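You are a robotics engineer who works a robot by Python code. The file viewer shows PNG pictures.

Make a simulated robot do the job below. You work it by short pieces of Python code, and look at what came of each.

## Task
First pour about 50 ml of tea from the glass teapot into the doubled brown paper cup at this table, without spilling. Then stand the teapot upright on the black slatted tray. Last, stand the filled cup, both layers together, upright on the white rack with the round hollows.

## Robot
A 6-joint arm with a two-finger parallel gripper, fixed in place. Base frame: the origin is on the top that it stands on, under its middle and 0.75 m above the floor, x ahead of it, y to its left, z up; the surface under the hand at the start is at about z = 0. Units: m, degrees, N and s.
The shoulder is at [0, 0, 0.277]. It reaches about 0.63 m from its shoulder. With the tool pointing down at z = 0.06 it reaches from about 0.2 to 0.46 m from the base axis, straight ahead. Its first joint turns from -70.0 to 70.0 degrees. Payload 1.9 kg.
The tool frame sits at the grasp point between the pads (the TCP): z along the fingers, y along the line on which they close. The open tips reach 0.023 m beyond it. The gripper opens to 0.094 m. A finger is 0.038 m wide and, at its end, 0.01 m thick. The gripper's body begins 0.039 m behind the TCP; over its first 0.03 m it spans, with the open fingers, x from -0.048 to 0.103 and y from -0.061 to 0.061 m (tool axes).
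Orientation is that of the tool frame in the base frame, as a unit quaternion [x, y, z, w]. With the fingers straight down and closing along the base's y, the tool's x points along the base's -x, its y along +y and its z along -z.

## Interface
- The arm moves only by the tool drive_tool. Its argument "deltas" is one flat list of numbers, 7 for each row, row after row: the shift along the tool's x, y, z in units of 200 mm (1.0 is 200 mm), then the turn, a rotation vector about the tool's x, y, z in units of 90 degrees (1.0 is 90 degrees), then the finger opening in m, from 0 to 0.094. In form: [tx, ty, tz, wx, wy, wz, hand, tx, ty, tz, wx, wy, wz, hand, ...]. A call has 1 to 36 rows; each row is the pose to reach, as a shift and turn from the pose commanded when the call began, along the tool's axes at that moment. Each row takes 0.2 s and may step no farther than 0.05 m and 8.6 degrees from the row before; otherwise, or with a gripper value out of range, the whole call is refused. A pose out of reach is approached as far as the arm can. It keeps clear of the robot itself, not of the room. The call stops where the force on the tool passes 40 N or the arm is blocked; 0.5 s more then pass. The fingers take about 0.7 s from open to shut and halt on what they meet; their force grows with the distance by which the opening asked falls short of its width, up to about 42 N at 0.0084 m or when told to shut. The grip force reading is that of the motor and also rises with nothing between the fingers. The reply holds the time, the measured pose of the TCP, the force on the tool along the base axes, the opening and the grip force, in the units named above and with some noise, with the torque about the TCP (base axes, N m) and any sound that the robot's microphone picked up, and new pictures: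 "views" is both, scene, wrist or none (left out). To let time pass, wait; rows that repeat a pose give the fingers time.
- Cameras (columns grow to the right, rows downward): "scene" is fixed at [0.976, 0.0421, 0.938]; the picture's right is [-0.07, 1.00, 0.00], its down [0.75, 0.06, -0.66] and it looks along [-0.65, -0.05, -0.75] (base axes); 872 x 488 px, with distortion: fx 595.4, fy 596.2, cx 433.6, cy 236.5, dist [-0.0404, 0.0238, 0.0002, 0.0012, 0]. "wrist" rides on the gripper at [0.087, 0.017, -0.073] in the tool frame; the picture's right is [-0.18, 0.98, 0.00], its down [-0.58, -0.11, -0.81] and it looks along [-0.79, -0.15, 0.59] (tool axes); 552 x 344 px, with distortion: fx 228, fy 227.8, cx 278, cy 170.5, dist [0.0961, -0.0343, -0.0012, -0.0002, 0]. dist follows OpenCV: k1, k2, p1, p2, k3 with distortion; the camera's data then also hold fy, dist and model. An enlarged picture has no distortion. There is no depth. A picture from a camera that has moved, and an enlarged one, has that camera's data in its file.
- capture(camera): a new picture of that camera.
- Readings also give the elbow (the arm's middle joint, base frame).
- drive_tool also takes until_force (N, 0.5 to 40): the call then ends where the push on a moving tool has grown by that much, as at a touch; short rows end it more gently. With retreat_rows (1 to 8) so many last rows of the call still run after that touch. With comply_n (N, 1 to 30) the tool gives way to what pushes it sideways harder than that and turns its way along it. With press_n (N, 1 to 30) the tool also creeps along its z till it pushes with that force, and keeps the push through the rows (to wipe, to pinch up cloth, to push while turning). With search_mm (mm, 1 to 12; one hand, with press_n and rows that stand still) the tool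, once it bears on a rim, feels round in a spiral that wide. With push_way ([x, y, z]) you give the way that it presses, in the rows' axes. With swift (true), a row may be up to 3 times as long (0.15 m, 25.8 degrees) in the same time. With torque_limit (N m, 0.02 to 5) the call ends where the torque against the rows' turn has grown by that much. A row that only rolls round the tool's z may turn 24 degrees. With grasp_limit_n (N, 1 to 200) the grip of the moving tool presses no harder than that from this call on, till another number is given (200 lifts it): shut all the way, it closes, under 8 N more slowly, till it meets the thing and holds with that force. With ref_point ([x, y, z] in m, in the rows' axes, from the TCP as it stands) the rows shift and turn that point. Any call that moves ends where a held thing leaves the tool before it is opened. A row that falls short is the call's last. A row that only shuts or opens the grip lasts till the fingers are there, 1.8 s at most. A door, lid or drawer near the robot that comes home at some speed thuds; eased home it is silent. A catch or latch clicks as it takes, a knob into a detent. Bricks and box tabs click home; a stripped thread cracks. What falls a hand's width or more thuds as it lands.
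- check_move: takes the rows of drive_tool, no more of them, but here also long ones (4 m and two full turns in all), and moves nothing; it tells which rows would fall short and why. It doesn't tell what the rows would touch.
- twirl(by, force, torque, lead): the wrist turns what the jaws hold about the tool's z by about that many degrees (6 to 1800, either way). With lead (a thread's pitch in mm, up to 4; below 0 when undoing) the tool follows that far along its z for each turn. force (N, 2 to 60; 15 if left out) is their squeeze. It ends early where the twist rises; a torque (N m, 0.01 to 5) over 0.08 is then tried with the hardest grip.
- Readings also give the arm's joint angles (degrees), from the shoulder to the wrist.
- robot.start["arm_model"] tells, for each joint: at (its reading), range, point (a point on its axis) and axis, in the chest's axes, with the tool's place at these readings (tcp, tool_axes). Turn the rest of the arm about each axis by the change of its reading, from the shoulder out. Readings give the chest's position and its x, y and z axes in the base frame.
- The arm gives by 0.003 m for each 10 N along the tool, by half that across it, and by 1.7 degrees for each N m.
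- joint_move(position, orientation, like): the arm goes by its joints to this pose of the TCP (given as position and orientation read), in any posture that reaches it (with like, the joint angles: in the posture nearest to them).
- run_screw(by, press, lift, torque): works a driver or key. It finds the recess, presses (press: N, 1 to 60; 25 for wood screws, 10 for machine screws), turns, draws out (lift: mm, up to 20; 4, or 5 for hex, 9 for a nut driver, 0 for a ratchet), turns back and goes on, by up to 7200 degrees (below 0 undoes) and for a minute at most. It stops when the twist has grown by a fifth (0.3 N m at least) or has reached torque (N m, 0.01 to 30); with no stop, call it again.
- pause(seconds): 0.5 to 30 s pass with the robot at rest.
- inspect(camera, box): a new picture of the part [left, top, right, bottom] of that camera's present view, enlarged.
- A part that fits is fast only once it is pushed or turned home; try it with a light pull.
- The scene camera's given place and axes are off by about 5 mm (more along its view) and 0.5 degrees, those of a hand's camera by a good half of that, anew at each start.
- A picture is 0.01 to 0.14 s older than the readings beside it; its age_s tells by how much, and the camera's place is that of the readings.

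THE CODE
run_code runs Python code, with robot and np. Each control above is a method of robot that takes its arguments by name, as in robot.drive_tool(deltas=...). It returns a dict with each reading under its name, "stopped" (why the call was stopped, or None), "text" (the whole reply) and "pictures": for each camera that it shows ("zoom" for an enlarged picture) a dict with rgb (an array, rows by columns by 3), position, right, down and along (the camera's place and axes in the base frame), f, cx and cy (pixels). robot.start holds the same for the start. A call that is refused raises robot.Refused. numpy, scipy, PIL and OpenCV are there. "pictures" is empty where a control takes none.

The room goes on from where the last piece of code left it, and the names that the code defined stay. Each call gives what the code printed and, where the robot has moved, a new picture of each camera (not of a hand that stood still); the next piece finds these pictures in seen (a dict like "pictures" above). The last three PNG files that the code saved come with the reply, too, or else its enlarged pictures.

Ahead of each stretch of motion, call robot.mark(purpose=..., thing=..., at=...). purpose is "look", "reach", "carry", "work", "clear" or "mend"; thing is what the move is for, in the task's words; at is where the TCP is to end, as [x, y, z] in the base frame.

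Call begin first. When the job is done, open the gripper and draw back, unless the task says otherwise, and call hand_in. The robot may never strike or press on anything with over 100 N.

Request:
begin()

```text
The code runs in /workdir/runs/start0.
time_s: 0.0
position: [0.2569, 0.19, 0.3412]
orientation: [0.0, 1.0, 0.001, 0.002]
force: [-0.4, 1.3, -1.2]
moment: [0.0, 0.01, -0.01]
width: 0.0939
gripper_force: 0.0
joint angles: [-36.5, 21.1, 0.0, 75.9, -30.7, 99.6, 6.0]
elbow: [0.0925, 0.0694, 0.5096]
chest position: [-0.0003, -0.0001, 0.2758]
chest axes: [[1.0, 0.0004, 0.0], [-0.0004, 1.0, 0.0], [0.0, 0.0, 1.0]]
at 0 s; pictures: scene, wrist
```

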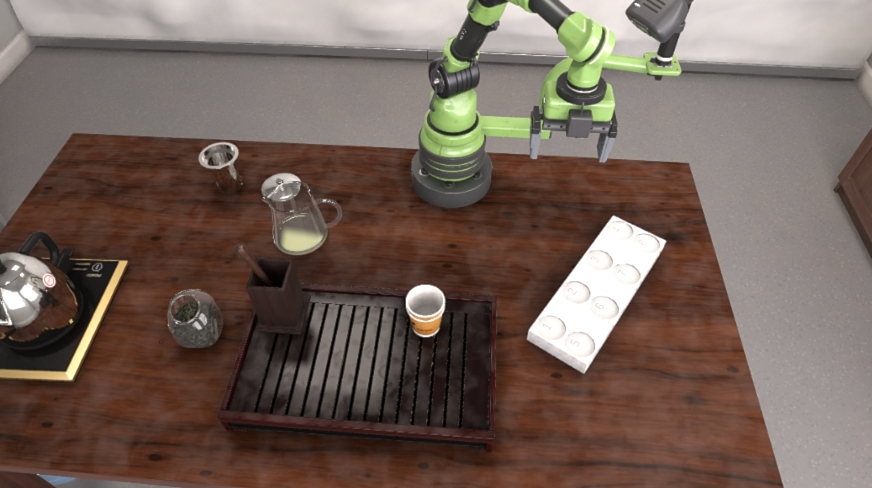

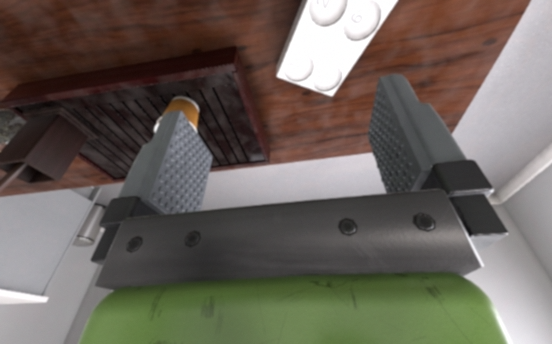

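```python
import json
s=robot.start
print({k:v for k,v in s.items() if k not in('pictures','text')})
for c,p in s['pictures'].items(): print(c,{k:v for k,v in p.items() if k!='rgb'})
z1=robot.inspect(camera='scene',box=[235,155,375,275])
z2=robot.inspect(camera='scene',box=[370,265,480,355])
z3=robot.inspect(camera='scene',box=[500,200,700,390])
for z in (z1,z2,z3):
    p=z['pictures']['zoom'];print({k:v for k,v in p.items() if k!='rgb'},p['rgb'].shape)
```

```text
{'stopped': None, 'time_s': 0.0, 'position': [0.2569, 0.19, 0.3412], 'orientation': [0.0, 1.0, 0.001, 0.002], 'force': [-0.4, 1.3, -1.2], 'moment': [0.0, 0.01, -0.01], 'width': 0.0939, 'gripper_force': 0.0, 'joint angles': [-36.5, 21.1, 0.0, 75.9, -30.7, 99.6, 6.0], 'elbow': [0.0925, 0.0694, 0.5096], 'chest position': [-0.0003, -0.0001, 0.2758], 'chest axes': [[1.0, 0.0004, 0.0], [-0.0004, 1.0, 0.0], [0.0, 0.0, 1.0]], 'arm_model': {'at': [-36.53, 21.12, 0.0, 75.94, -30.66, 99.57, 5.98], 'range': [[-68.0, 68.0], [-84.0, 118.0], [0.0, 0.0], [2.0, 147.0], [-164.0, 164.0], [-164.0, 164.0], [-172.0, 172.0]], 'point': [[0.0, 0.0, -0.107], [0.0, 0.0, 0.0], [0.0224, 0.0166, 0.0721], [0.0928, 0.0687, 0.2316], [0.1469, 0.1088, 0.2478], [0.2566, 0.1901, 0.2308], [0.2568, 0.1901, 0.1708]], 'axis': [[0.0, 0.0, -1.0], [-0.5952, 0.8036, 0.0], [0.0, 0.0, 0.0], [-0.5952, 0.8036, 0.0], [0.7975, 0.5907, -0.1228], [-0.0881, 0.8617, -0.4997], [0.0027, 0.0009, -1.0]], 'slides': [False, False, False, False, False, False, False], 'tcp': [0.2571, 0.1902, 0.0638], 'tool_axes': [[-1.0, 0.001, -0.0027], [0.001, 1.0, 0.0009], [0.0027, 0.0009, -1.0]]}}
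scene {'position': array([0.976 , 0.0421, 0.938 ]), 'right': array([-0.0746,  0.9972,  0.    ]), 'down': array([ 0.7525,  0.0563, -0.6561]), 'along': array([-0.6543, -0.0489, -0.7546]), 'f': 595.4, 'cx': 433.6, 'cy': 236.5, 'fy': 596.2, 'dist': array([-0.0404,  0.0238,  0.0002,  0.0012,  0.    ]), 'model': 'radial', 'age_s': 0.117}
wrist {'position': array([0.1707, 0.2067, 0.4137]), 'right': array([0.1848, 0.9828, 0.0022]), 'down': array([ 0.5781, -0.1105,  0.8085]), 'along': array([ 0.7947, -0.1482, -0.5886]), 'f': 228.0, 'cx': 278.0, 'cy': 170.5, 'fy': 227.8, 'dist': array([ 0.0961, -0.0343, -0.0012, -0.0002,  0.    ]), 'model': 'radial', 'age_s': 0.034}
{'position': array([0.976 , 0.0421, 0.938 ]), 'right': array([-0.0746,  0.9972,  0.    ]), 'down': array([ 0.7525,  0.0563, -0.6561]), 'along': array([-0.6543, -0.0489, -0.7546]), 'f': 2406.7, 'cx': 958.3, 'cy': 331.0, 'age_s': 0.117} (487, 872, 3)
{'position': array([0.976 , 0.0421, 0.938 ]), 'right': array([-0.0746,  0.9972,  0.    ]), 'down': array([ 0.7525,  0.0563, -0.6561]), 'along': array([-0.6543, -0.0489, -0.7546]), 'f': 3217.1, 'cx': 482.9, 'cy': -153.7, 'age_s': 0.117} (487, 872, 3)
{'position': array([0.976 , 0.0421, 0.938 ]), 'right': array([-0.0746,  0.9972,  0.    ]), 'down': array([ 0.7525,  0.0563, -0.6561]), 'along': array([-0.6543, -0.0489, -0.7546]), 'f': 1517.7, 'cx': 9.3, 'cy': 93.4, 'age_s': 0.117} (487, 872, 3)
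at 0 s; pictures: 002_zoom.png, 003_zoom.png, 004_zoom.png
```

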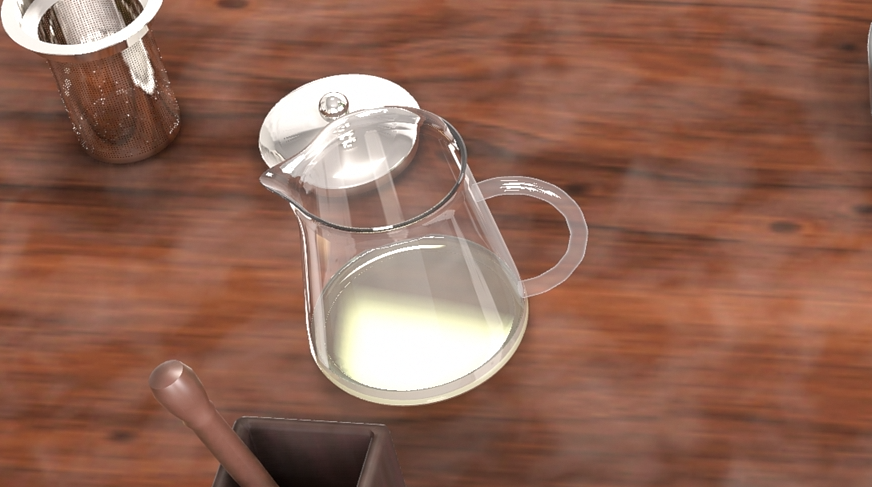

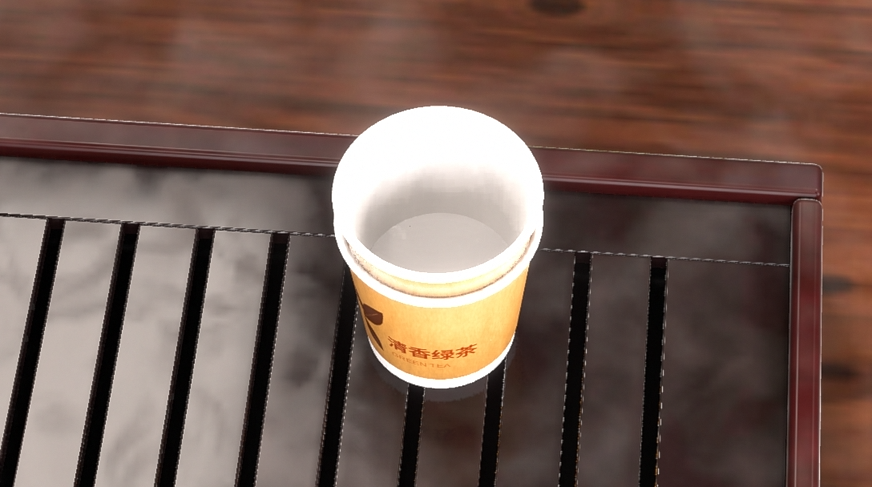

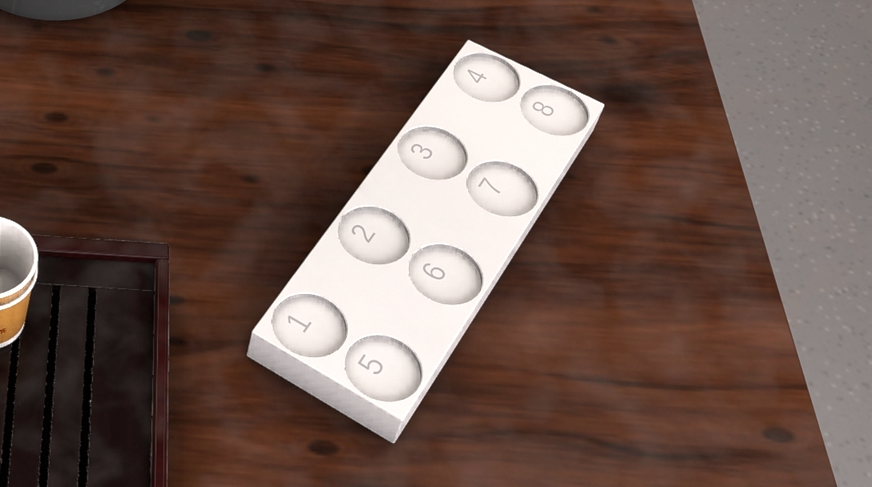

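```python
import cv2
from PIL import Image
from scipy.spatial.transform import Rotation as Rot
def ray(p,u,v):
    if 'dist' in p:
        K=np.array([[p['f'],0,p['cx']],[0,p['fy'],p['cy']],[0,0,1]])
        x,y=cv2.undistortPoints(np.array([[[u,v]]],float),K,np.array(p['dist']))[0,0]
    else:
        x=(u-p['cx'])/p['f'];y=(v-p['cy'])/p['f']
    d=np.array(p['along'])+x*np.array(p['right'])+y*np.array(p['down'])
    return np.array(p['position']),d/np.linalg.norm(d)
def hit(p,u,v,z):
    o,d=ray(p,u,v);return o+d*(z-o[2])/d[2]
def proj(p,P):
    P=np.atleast_2d(P)-np.array(p['position'])
    c=np.stack([P@p['right'],P@p['down'],P@p['along']],1)
    if 'dist' in p:
        K=np.array([[p['f'],0,p['cx']],[0,p['fy'],p['cy']],[0,0,1]])
        return cv2.projectPoints(c,np.zeros(3),np.zeros(3),K,np.array(p['dist']))[0][:,0]
    return c[:,:2]/c[:,2:]*p['f']+[p['cx'],p['cy']]
np.set_printoptions(precision=4,suppress=True,linewidth=150)
S0=s['pictures']['scene'];W0=s['pictures']['wrist']
Zp=robot.inspect(camera='scene',box=[255,175,345,258])['pictures']['zoom']
Zt=robot.inspect(camera='scene',box=[200,230,520,460])['pictures']['zoom']
Zc=z2['pictures']['zoom'];Zr=z3['pictures']['zoom']
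Image.fromarray(Zp['rgb']).resize((1744,974),Image.LANCZOS).save('a.png')
Image.fromarray(Zt['rgb']).resize((1744,974),Image.LANCZOS).save('b.png')
Zw=robot.inspect(camera='wrist',box=[120,0,400,180])['pictures']['zoom']
Image.fromarray(Zw['rgb']).resize((Zw['rgb'].shape[1]*2,Zw['rgb'].shape[0]*2),Image.LANCZOS).save('c.png')
print(Zw['rgb'].shape)
```

```text
(347, 552, 3)
at 0 s; pictures: a.png, b.png, c.png
```

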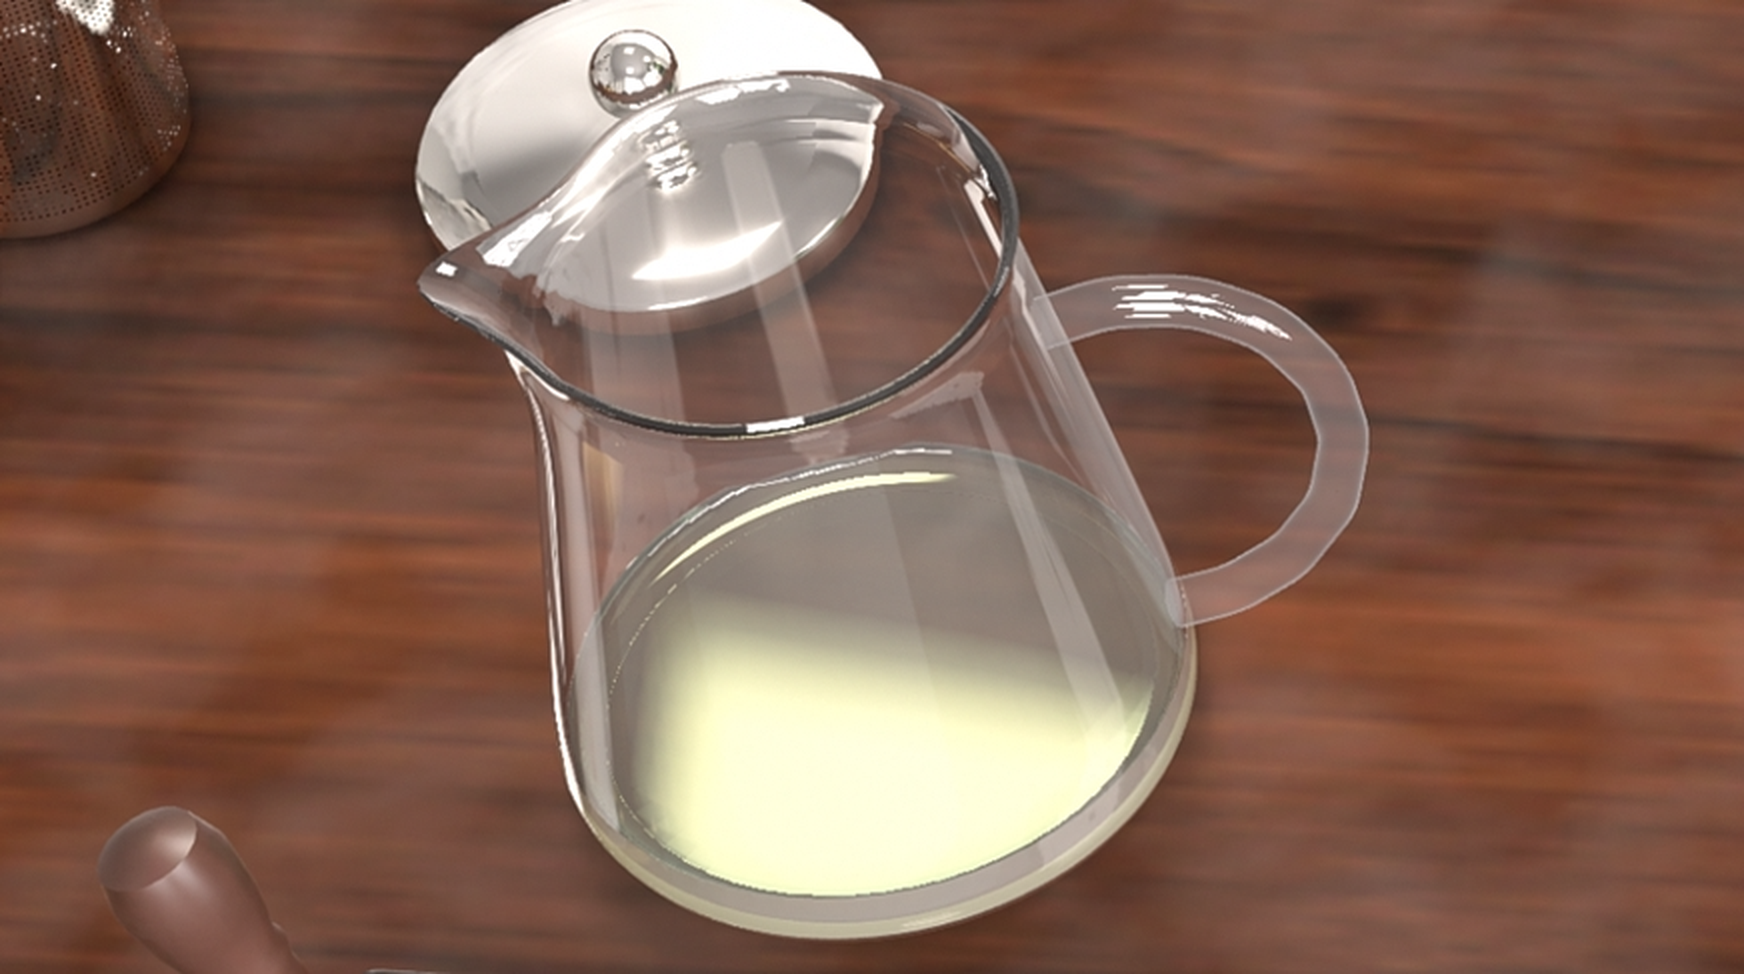

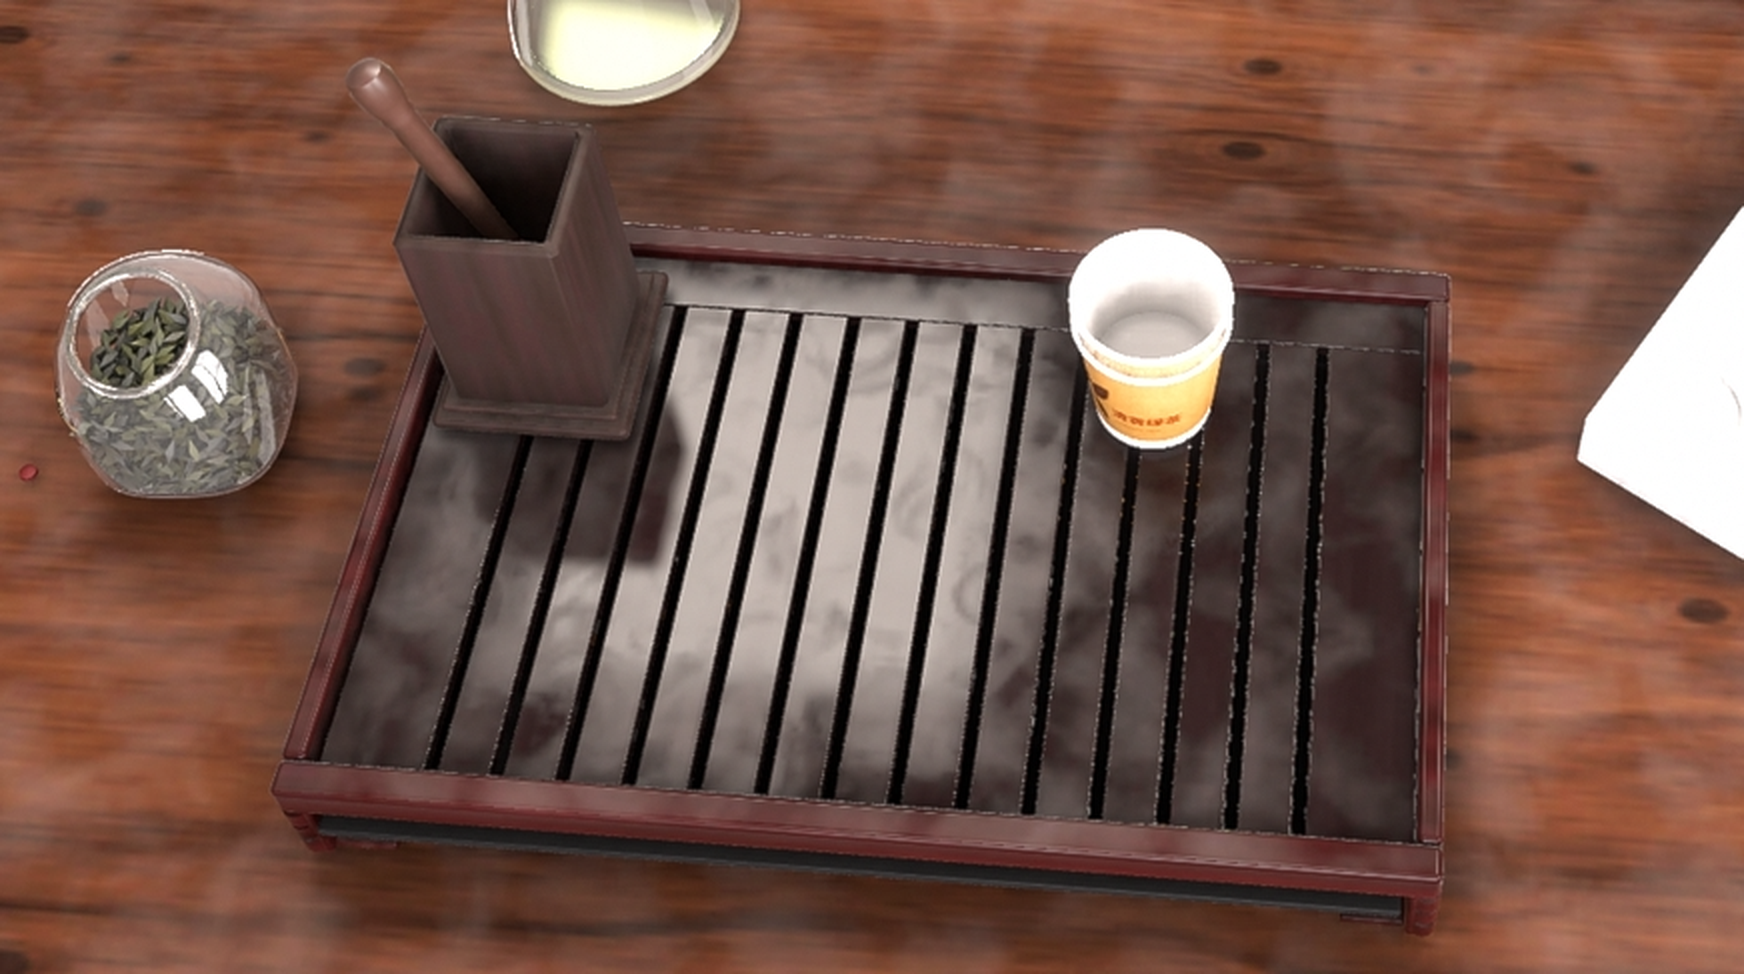

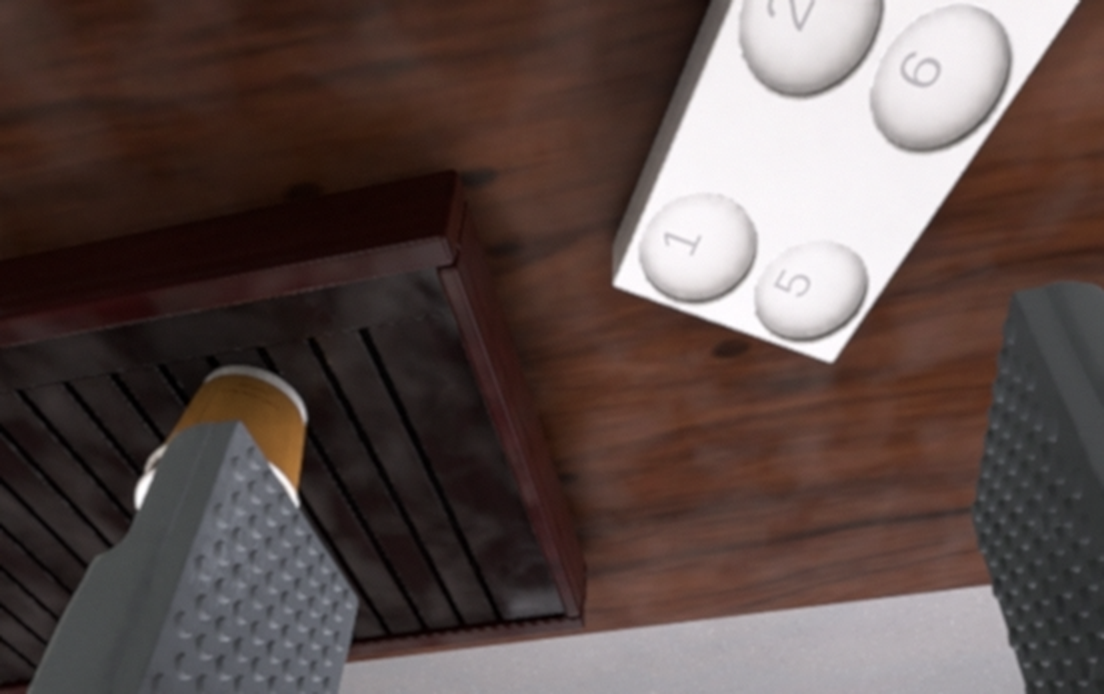

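```python
def tri(*obs):
    A=np.zeros((3,3));b=np.zeros(3);R=[]
    for p,u,v in obs:
        o,d=ray(p,u,v);M=np.eye(3)-np.outer(d,d);A+=M;b+=M@o;R.append((o,M))
    X=np.linalg.solve(A,b)
    return X,np.array([np.linalg.norm(M@(X-o)) for o,M in R])
for n,a,b in [('knot',(Zw,365,174),(Zr,323,447)),('rack1',(Zw,307,143),(Zr,252,332)),('rack5',(Zw,416,181.5),(Zr,401,419)),
 ('trayN',(Zw,226,119),(Zt,724,137.5)),('trayF',(Zw,291.5,312.5),(Zt,721,439)),('slot1',(Zw,181.5,164.5),(Zc,659,258)),('slot2',(Zw,156,169.5),(Zc,583,253)),('h1',(Zw,349.5,123.5),(Zr,309,325)),('h6',(Zw,470,39),(Zr,446,274))]:
    print(n,*tri(a,b))
for n,u,v in [('pot bottom front',830,940),('l',590,830),('r',1195,680)]: print(n,hit(Zp,u/2,v/2,0))
print('rack bottom',hit(Zr,247,355,0),hit(Zr,394,443,0))
print('tray feet',hit(Zt,715,467,0),hit(Zt,156,425,0))
print('base',hit(S0,451,208,0),hit(S0,412,186,0),hit(S0,490,190,0))
```

```text
knot [0.4675 0.2141 0.005 ] [0.0031 0.0031]
rack1 [0.4009 0.1648 0.0386] [0.0026 0.0026]
rack5 [0.4613 0.2612 0.0379] [0.0025 0.0025]
trayN [0.351  0.1068 0.0664] [0.0004 0.0004]
trayF [0.6116 0.1045 0.0613] [0.0025 0.0025]
slot1 [0.387  0.054  0.0605] [0.0017 0.0017]
slot2 [0.3873 0.0296 0.0609] [0.0014 0.0014]
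h1 [0.391  0.2046 0.0363] [0.0027 0.0027]
h6 [0.3415 0.303  0.0359] [0.0041 0.0041]
pot bottom front [ 0.2334 -0.2941  0.    ]
l [ 0.212  -0.3418  0.    ]
r [ 0.1693 -0.2424  0.    ]
rack bottom [0.3963 0.1686 0.    ] [0.4583 0.2667 0.    ]
tray feet [0.6087 0.1072 0.    ] [ 0.6082 -0.3243  0.    ]
base [0.0779 0.013  0.    ] [ 0.016  -0.0785  0.    ] [0.0158 0.097  0.    ]
at 0 s; pictures: none, as the robot has not moved
```

```python
Zb=robot.inspect(camera='scene',box=[395,120,505,215])['pictures']['zoom']
Zg=robot.inspect(camera='scene',box=[520,95,630,170])['pictures']['zoom']
def show(p,name,k=2,pts=None,lines=None,gamma=1):
    im=p['rgb']
    if gamma!=1: im=(255*(im/255.)**gamma).astype(np.uint8)
    im=cv2.resize(im,None,fx=k,fy=k,interpolation=cv2.INTER_CUBIC)
    if lines is not None:
        for L in lines:
            q=(proj(p,L)+.5)*k-.5
            cv2.polylines(im,[np.round(q*16).astype(np.int32)],False,(0,255,255),1,cv2.LINE_AA,4)
    if pts is not None:
        for q in (proj(p,pts)+.5)*k-.5:
            cv2.drawMarker(im,(int(round(q[0])),int(round(q[1]))),(0,255,0),cv2.MARKER_CROSS,12,1)
    Image.fromarray(im).save(name)
def circ(c,r,n=72):
    t=np.linspace(0,2*np.pi,n+1);return np.array(c)+r*np.stack([np.cos(t),np.sin(t),0*t],1)
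P0=np.array(s['position']);R0=Rot.from_quat(s['orientation'])
tips=P0+R0.apply([[0,.047,.023],[0,-.047,.023],[0,.057,.023],[0,-.057,.023]])
show(Zb,'a.png',lines=[circ([0,0,0],.085)],gamma=.7)
show(Zg,'b.png',pts=tips)
show(W0,'c.png',k=3,pts=tips)
```

```text
at 0 s; pictures: a.png, b.png, c.png
```

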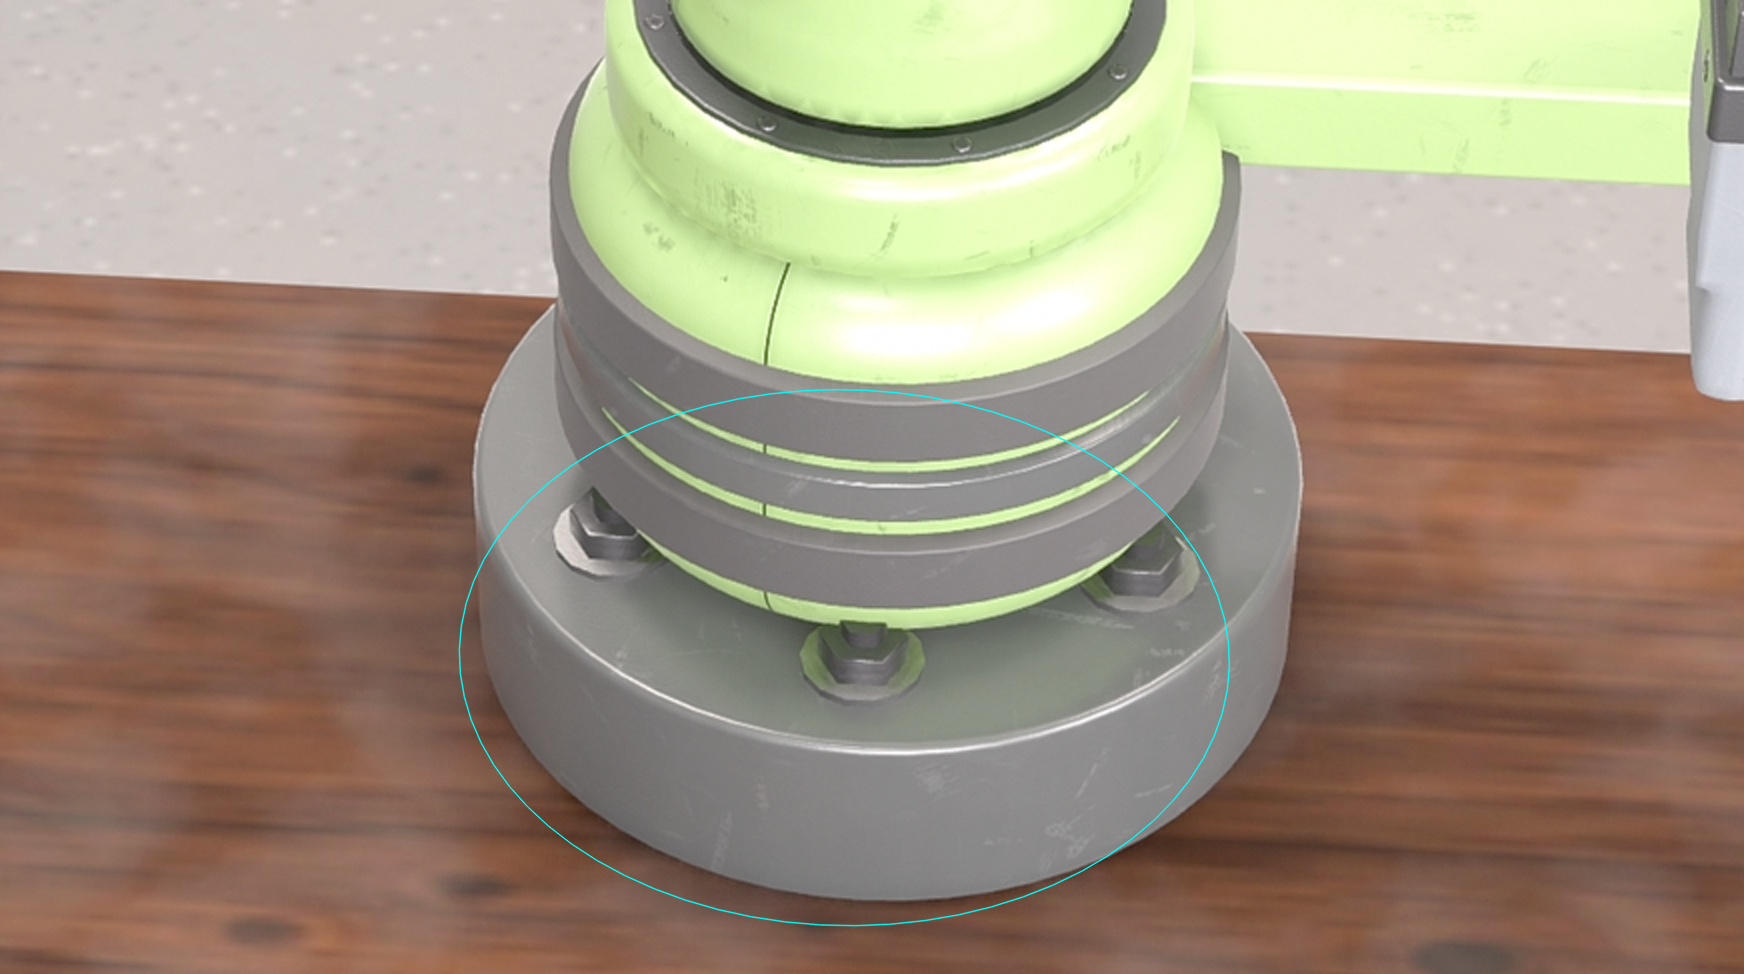

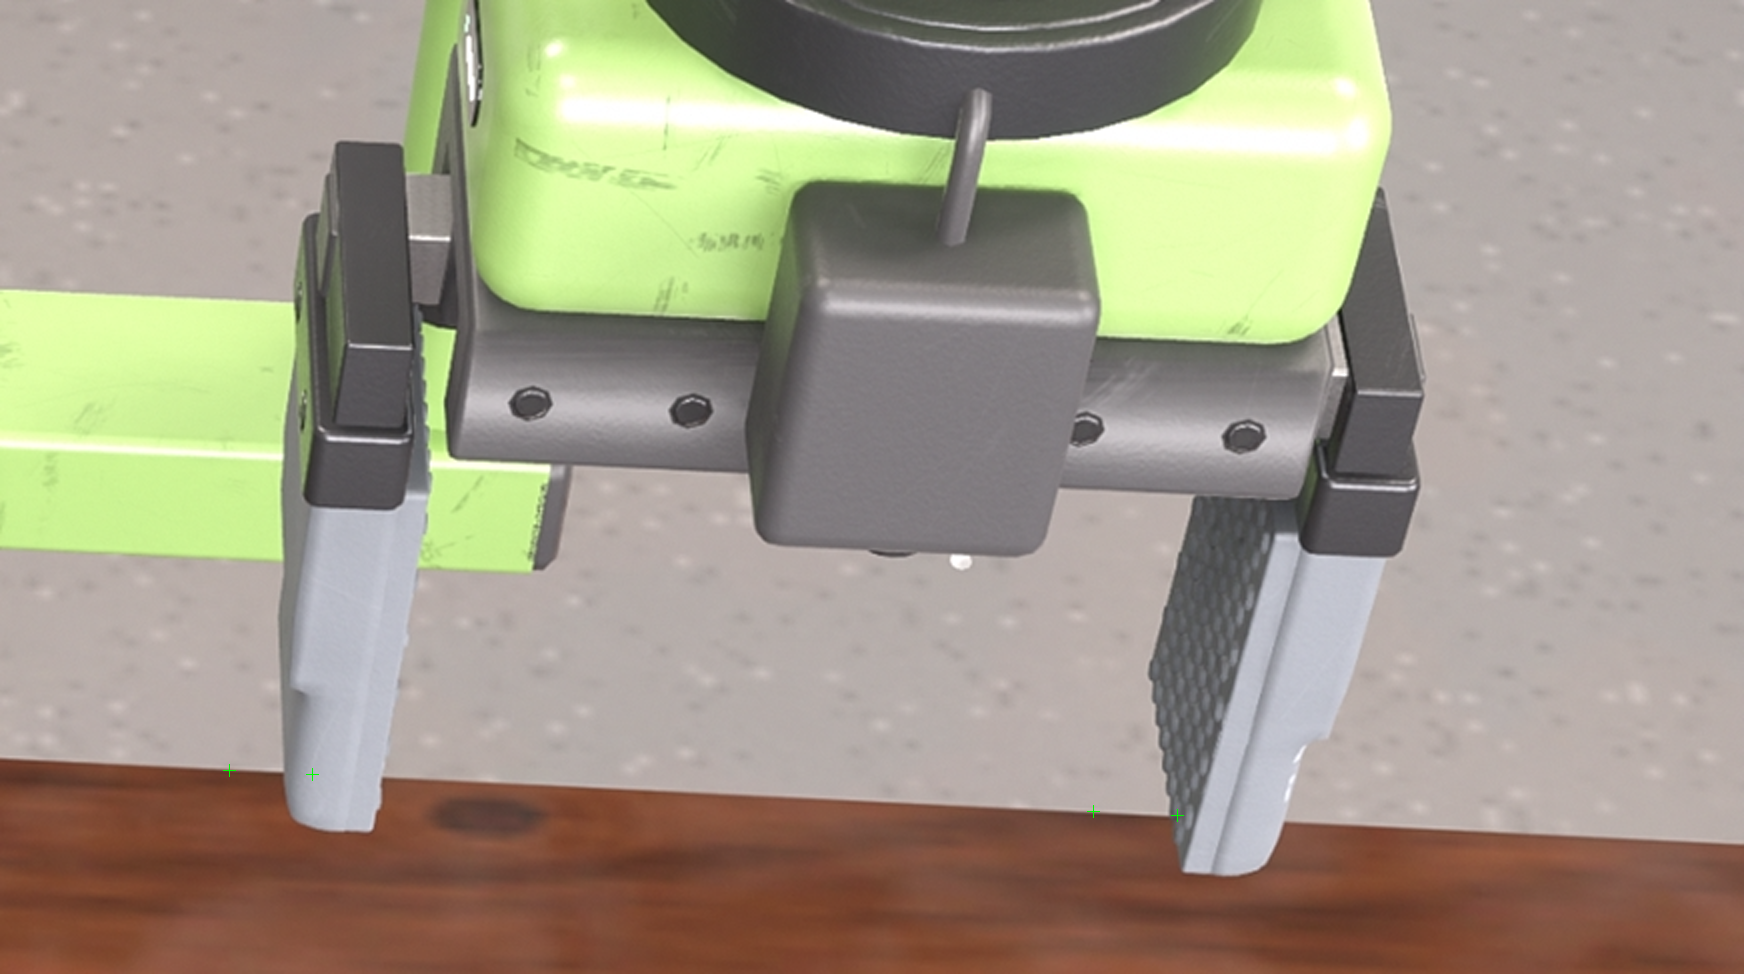

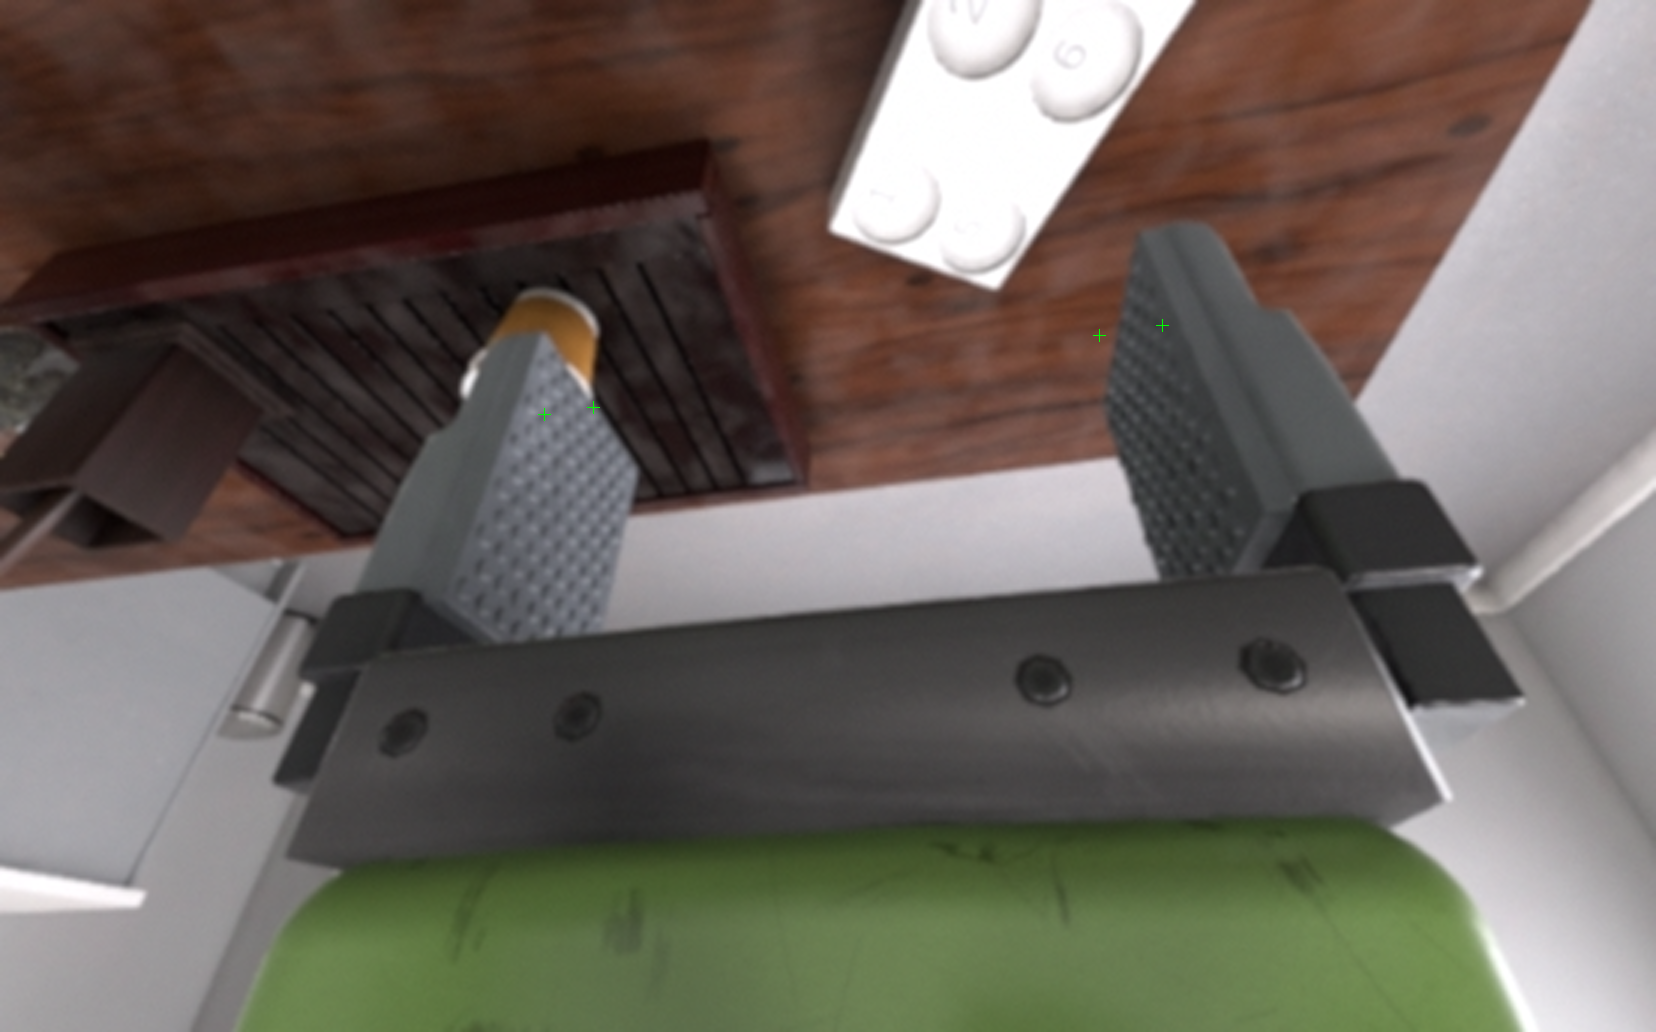

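```python
from scipy.optimize import least_squares
def px(u,v,k): return ((u+.5)/k-.5,(v+.5)/k-.5)
def iswrist(p): return np.linalg.norm(np.array(p['position'])-S0['position'])>.01
CAL=np.zeros(12)
def cor(p,cal=None):
    cal=CAL if cal is None else cal
    c=cal[6:12] if iswrist(p) else cal[:6]
    M=np.stack([p['right'],p['down'],p['along']],1)
    q=dict(p);q['position']=np.array(p['position'])+M@c[:3]
    M=M@Rot.from_rotvec(c[3:]).as_matrix()
    q['right'],q['down'],q['along']=M.T
    return q
shared=[[(Zw,*px(730,348,2)),(Zr,323,447)],[(Zw,*px(614,286,2)),(Zr,252,332)],[(Zw,*px(832,363,2)),(Zr,401,419)],
 [(Zw,*px(363,329,2)),(Zc,659,258)],[(Zw,*px(312,339,2)),(Zc,583,253)],[(Zw,*px(699,247,2)),(Zr,309,325)],[(Zw,*px(941,78,2)),(Zr,446,274)],
 [(W0,*px(1468,125,3)),(Zr,778,435)],[(W0,*px(745,203,3)),(Zr,175,300)],[(W0,*px(588,153,3)),(Zr,97,232)]][:9]
onTable=[0,7,8]
basepts=[px(*a,2) for a in [(484,652),(515,735),(590,813),(700,868),(800,894),(890,900),(1000,889),(1120,851),(1220,785),(1275,705)]]
fing=[(Zg,px(373,830,2),(-1,-1)),(Zg,px(1183,871,2),(-1,1)),(Zg,px(1152,668,2),(1,1)),(W0,px(543,333,3),(1,-1)),(W0,px(638,470,3),(-1,-1)),(W0,px(1140,234,3),(1,1)),(W0,px(1105,405,3),(-1,1))]
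def rres(p,uv,X):
    o,d=ray(p,*uv);w=X-o;e=w-d*(w@d);return np.array([e@p['right'],e@p['down']])
def res(x):
    cal=x[:12];a,g,rb,zt=x[12:16];r=[]
    r+=list(cal[:3]/[.004,.004,.008])+list(cal[3:6]/np.radians(.4))+list(cal[6:9]/[.0025,.0025,.004])+list(cal[9:]/np.radians(.25))
    r+=[(a-.018)/.002,(g-.0475)/.0007,(zt-.023)/.0007]
    for i,ob in enumerate(shared):
        oc=[(cor(p,cal),u,v) for p,u,v in ob];X,_=tri(*oc)
        for p,u,v in oc: r+=list(rres(p,(u,v),X)/.0007)
        if i in onTable: r.append(X[2]/.001)
    pb=cor(Zb,cal)
    for uv in basepts: r.append((np.linalg.norm(hit(pb,*uv,0)[:2])-rb)/.0005)
    for p,uv,(sx,sy) in fing:
        r+=list(rres(cor(p,cal),uv,P0+R0.apply([sx*a,sy*g,zt]))/(.0004 if iswrist(p) else .0008))
    return np.array(r)
sol=least_squares(res,np.r_[np.zeros(12),.018,.0475,.088,.023],x_scale=.001)
CAL=sol.x[:12];print(sol.x,np.degrees(CAL[3:6]),np.degrees(CAL[9:]));print(np.round(sol.fun,1))
for ob in shared: print(*tri(*[(cor(p),u,v) for p,u,v in ob]))
```

```text
[-0.0083  0.0079 -0.0075 -0.002   0.0004 -0.0107 -0.0029  0.0014 -0.0012  0.015   0.0018  0.0229  0.0186  0.0491  0.091   0.0241] [-0.1156  0.0205 -0.6124] [0.8622 0.1041 1.314 ]
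[-2.1  2.  -0.9 -0.3  0.1 -1.5 -1.2  0.6 -0.3  3.4  0.4  5.3  0.3  2.2  1.5  1.4  0.1 -1.3 -0.1 -9.3  0.6 -0.  -0.6 -0.1  0.1  0.  -0.1  0.   1.1
 -0.1 -1.  -0.5  1.  -0.1 -0.9 -0.5  0.1  0.  -0.1 -0.  -0.4 -0.   0.4 -0.  -0.  -0.   0.  -0.  -2.4 -4.1  0.2  3.9  1.2 17.1 -2.2  0.6  2.   0.9
  1.   0.  -0.8 -0.8  0.  -0.7 -1.2 -1.1  0.1 -0.   0.2  0.3  1.3  2.4  0.5  2.3 -2.  -2.  -0.1 -0.8]
[ 0.4707  0.2147 -0.0093] [0.001 0.001]
[0.403  0.1639 0.0232] [0.0004 0.0004]
[0.4648 0.2622 0.0264] [0.0001 0.0001]
[0.3883 0.0496 0.0426] [0.0008 0.0008]
[0.3884 0.0245 0.0424] [0.0007 0.0007]
[0.393  0.2047 0.0221] [0.0001 0.0001]
[0.3427 0.3055 0.0249] [0.0003 0.0003]
[ 0.4382  0.5278 -0.0024] [0. 0.]
[0.3779 0.1133 0.0171] [0.0029 0.0029]
at 0 s; pictures: none, as the robot has not moved
```

```python
shared=shared[:8];onTable=[0,7]
sol=least_squares(res,np.r_[np.zeros(12),.018,.0475,.088,.023],x_scale=.001)
CAL=sol.x[:12];print(sol.x,np.degrees(CAL[3:6]),np.degrees(CAL[9:]));print(np.round(sol.fun,1))
for ob in shared: print(*tri(*[(cor(p),u,v) for p,u,v in ob]))
def ortho(p,x0,x1,y0,y1,z,res=.001):
    xs=np.arange(x0,x1,res);ys=np.arange(y0,y1,res)
    X,Y=np.meshgrid(xs,ys,indexing='ij')
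    q=proj(p,np.stack([X.ravel(),Y.ravel(),np.full(X.size,z)],1)).reshape(len(xs),len(ys),2).astype(np.float32)
    return cv2.remap(p['rgb'],q[...,0],q[...,1],cv2.INTER_CUBIC)
def zoom(c,b): return robot.inspect(camera=c,box=[int(v) for v in b])['pictures']['zoom']
Zw2=zoom('wrist',[0,0,250,156]);Zs2=zoom('scene',[230,195,560,380])
a=ortho(cor(Zw2),.15,.5,-.36,.2,0);b=ortho(cor(Zs2),.15,.5,-.36,.2,0)
g=lambda im,ga:(255*(im/255.)**ga).astype(np.uint8)
Image.fromarray(cv2.resize(np.vstack([g(a,.7),b]),None,fx=2,fy=2)).save('a.png')
Zw3=zoom('wrist',[0,90,160,200]);show(Zw3,'b.png',k=3,gamma=.7)
Zw4=zoom('wrist',[140,75,240,145]);show(Zw4,'c.png',k=3,gamma=.7)
```

```text
[-0.0004 -0.002   0.0047 -0.0079 -0.0062 -0.0023 -0.0023 -0.0005  0.0018 -0.0006  0.0018  0.0064  0.0182  0.0478  0.0895  0.0233] [-0.455  -0.3533 -0.13  ] [-0.0319  0.1043  0.365 ]
[-0.1 -0.5  0.6 -1.1 -0.9 -0.3 -0.9 -0.2  0.4 -0.1  0.4  1.5  0.1  0.5  0.4  0.5  0.  -0.5 -0.   0.2  0.   0.  -0.  -0.  -0.6 -0.1  0.6 -0.   0.
 -0.  -0.  -0.  -0.2  0.   0.1  0.1 -0.2 -0.   0.2  0.   0.2  0.  -0.2  0.   0.4  0.1 -0.4  0.2 -0.3 -1.   0.8  1.3 -0.1 -0.  -0.7 -1.1 -0.4  0.9
  0.3 -0.3 -0.4  0.1 -0.5  0.2 -0.3  0.7 -0.  -0.5 -0.4 -0.5 -0.5  0.1  0.8]
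[0.4708 0.2105 0.0002] [0.0004 0.0004]
[0.4042 0.1608 0.0325] [0. 0.]
[0.4643 0.2576 0.0339] [0.0004 0.0004]
[0.3904 0.0492 0.0536] [0. 0.]
[0.3906 0.0246 0.0538] [0.0001 0.0001]
[0.3942 0.2008 0.0305] [0.0001 0.0001]
[0.3443 0.2996 0.0308] [0.0001 0.0001]
[ 0.4374  0.519  -0.0003] [0.0003 0.0003]
at 0 s; pictures: a.png, b.png, c.png
```

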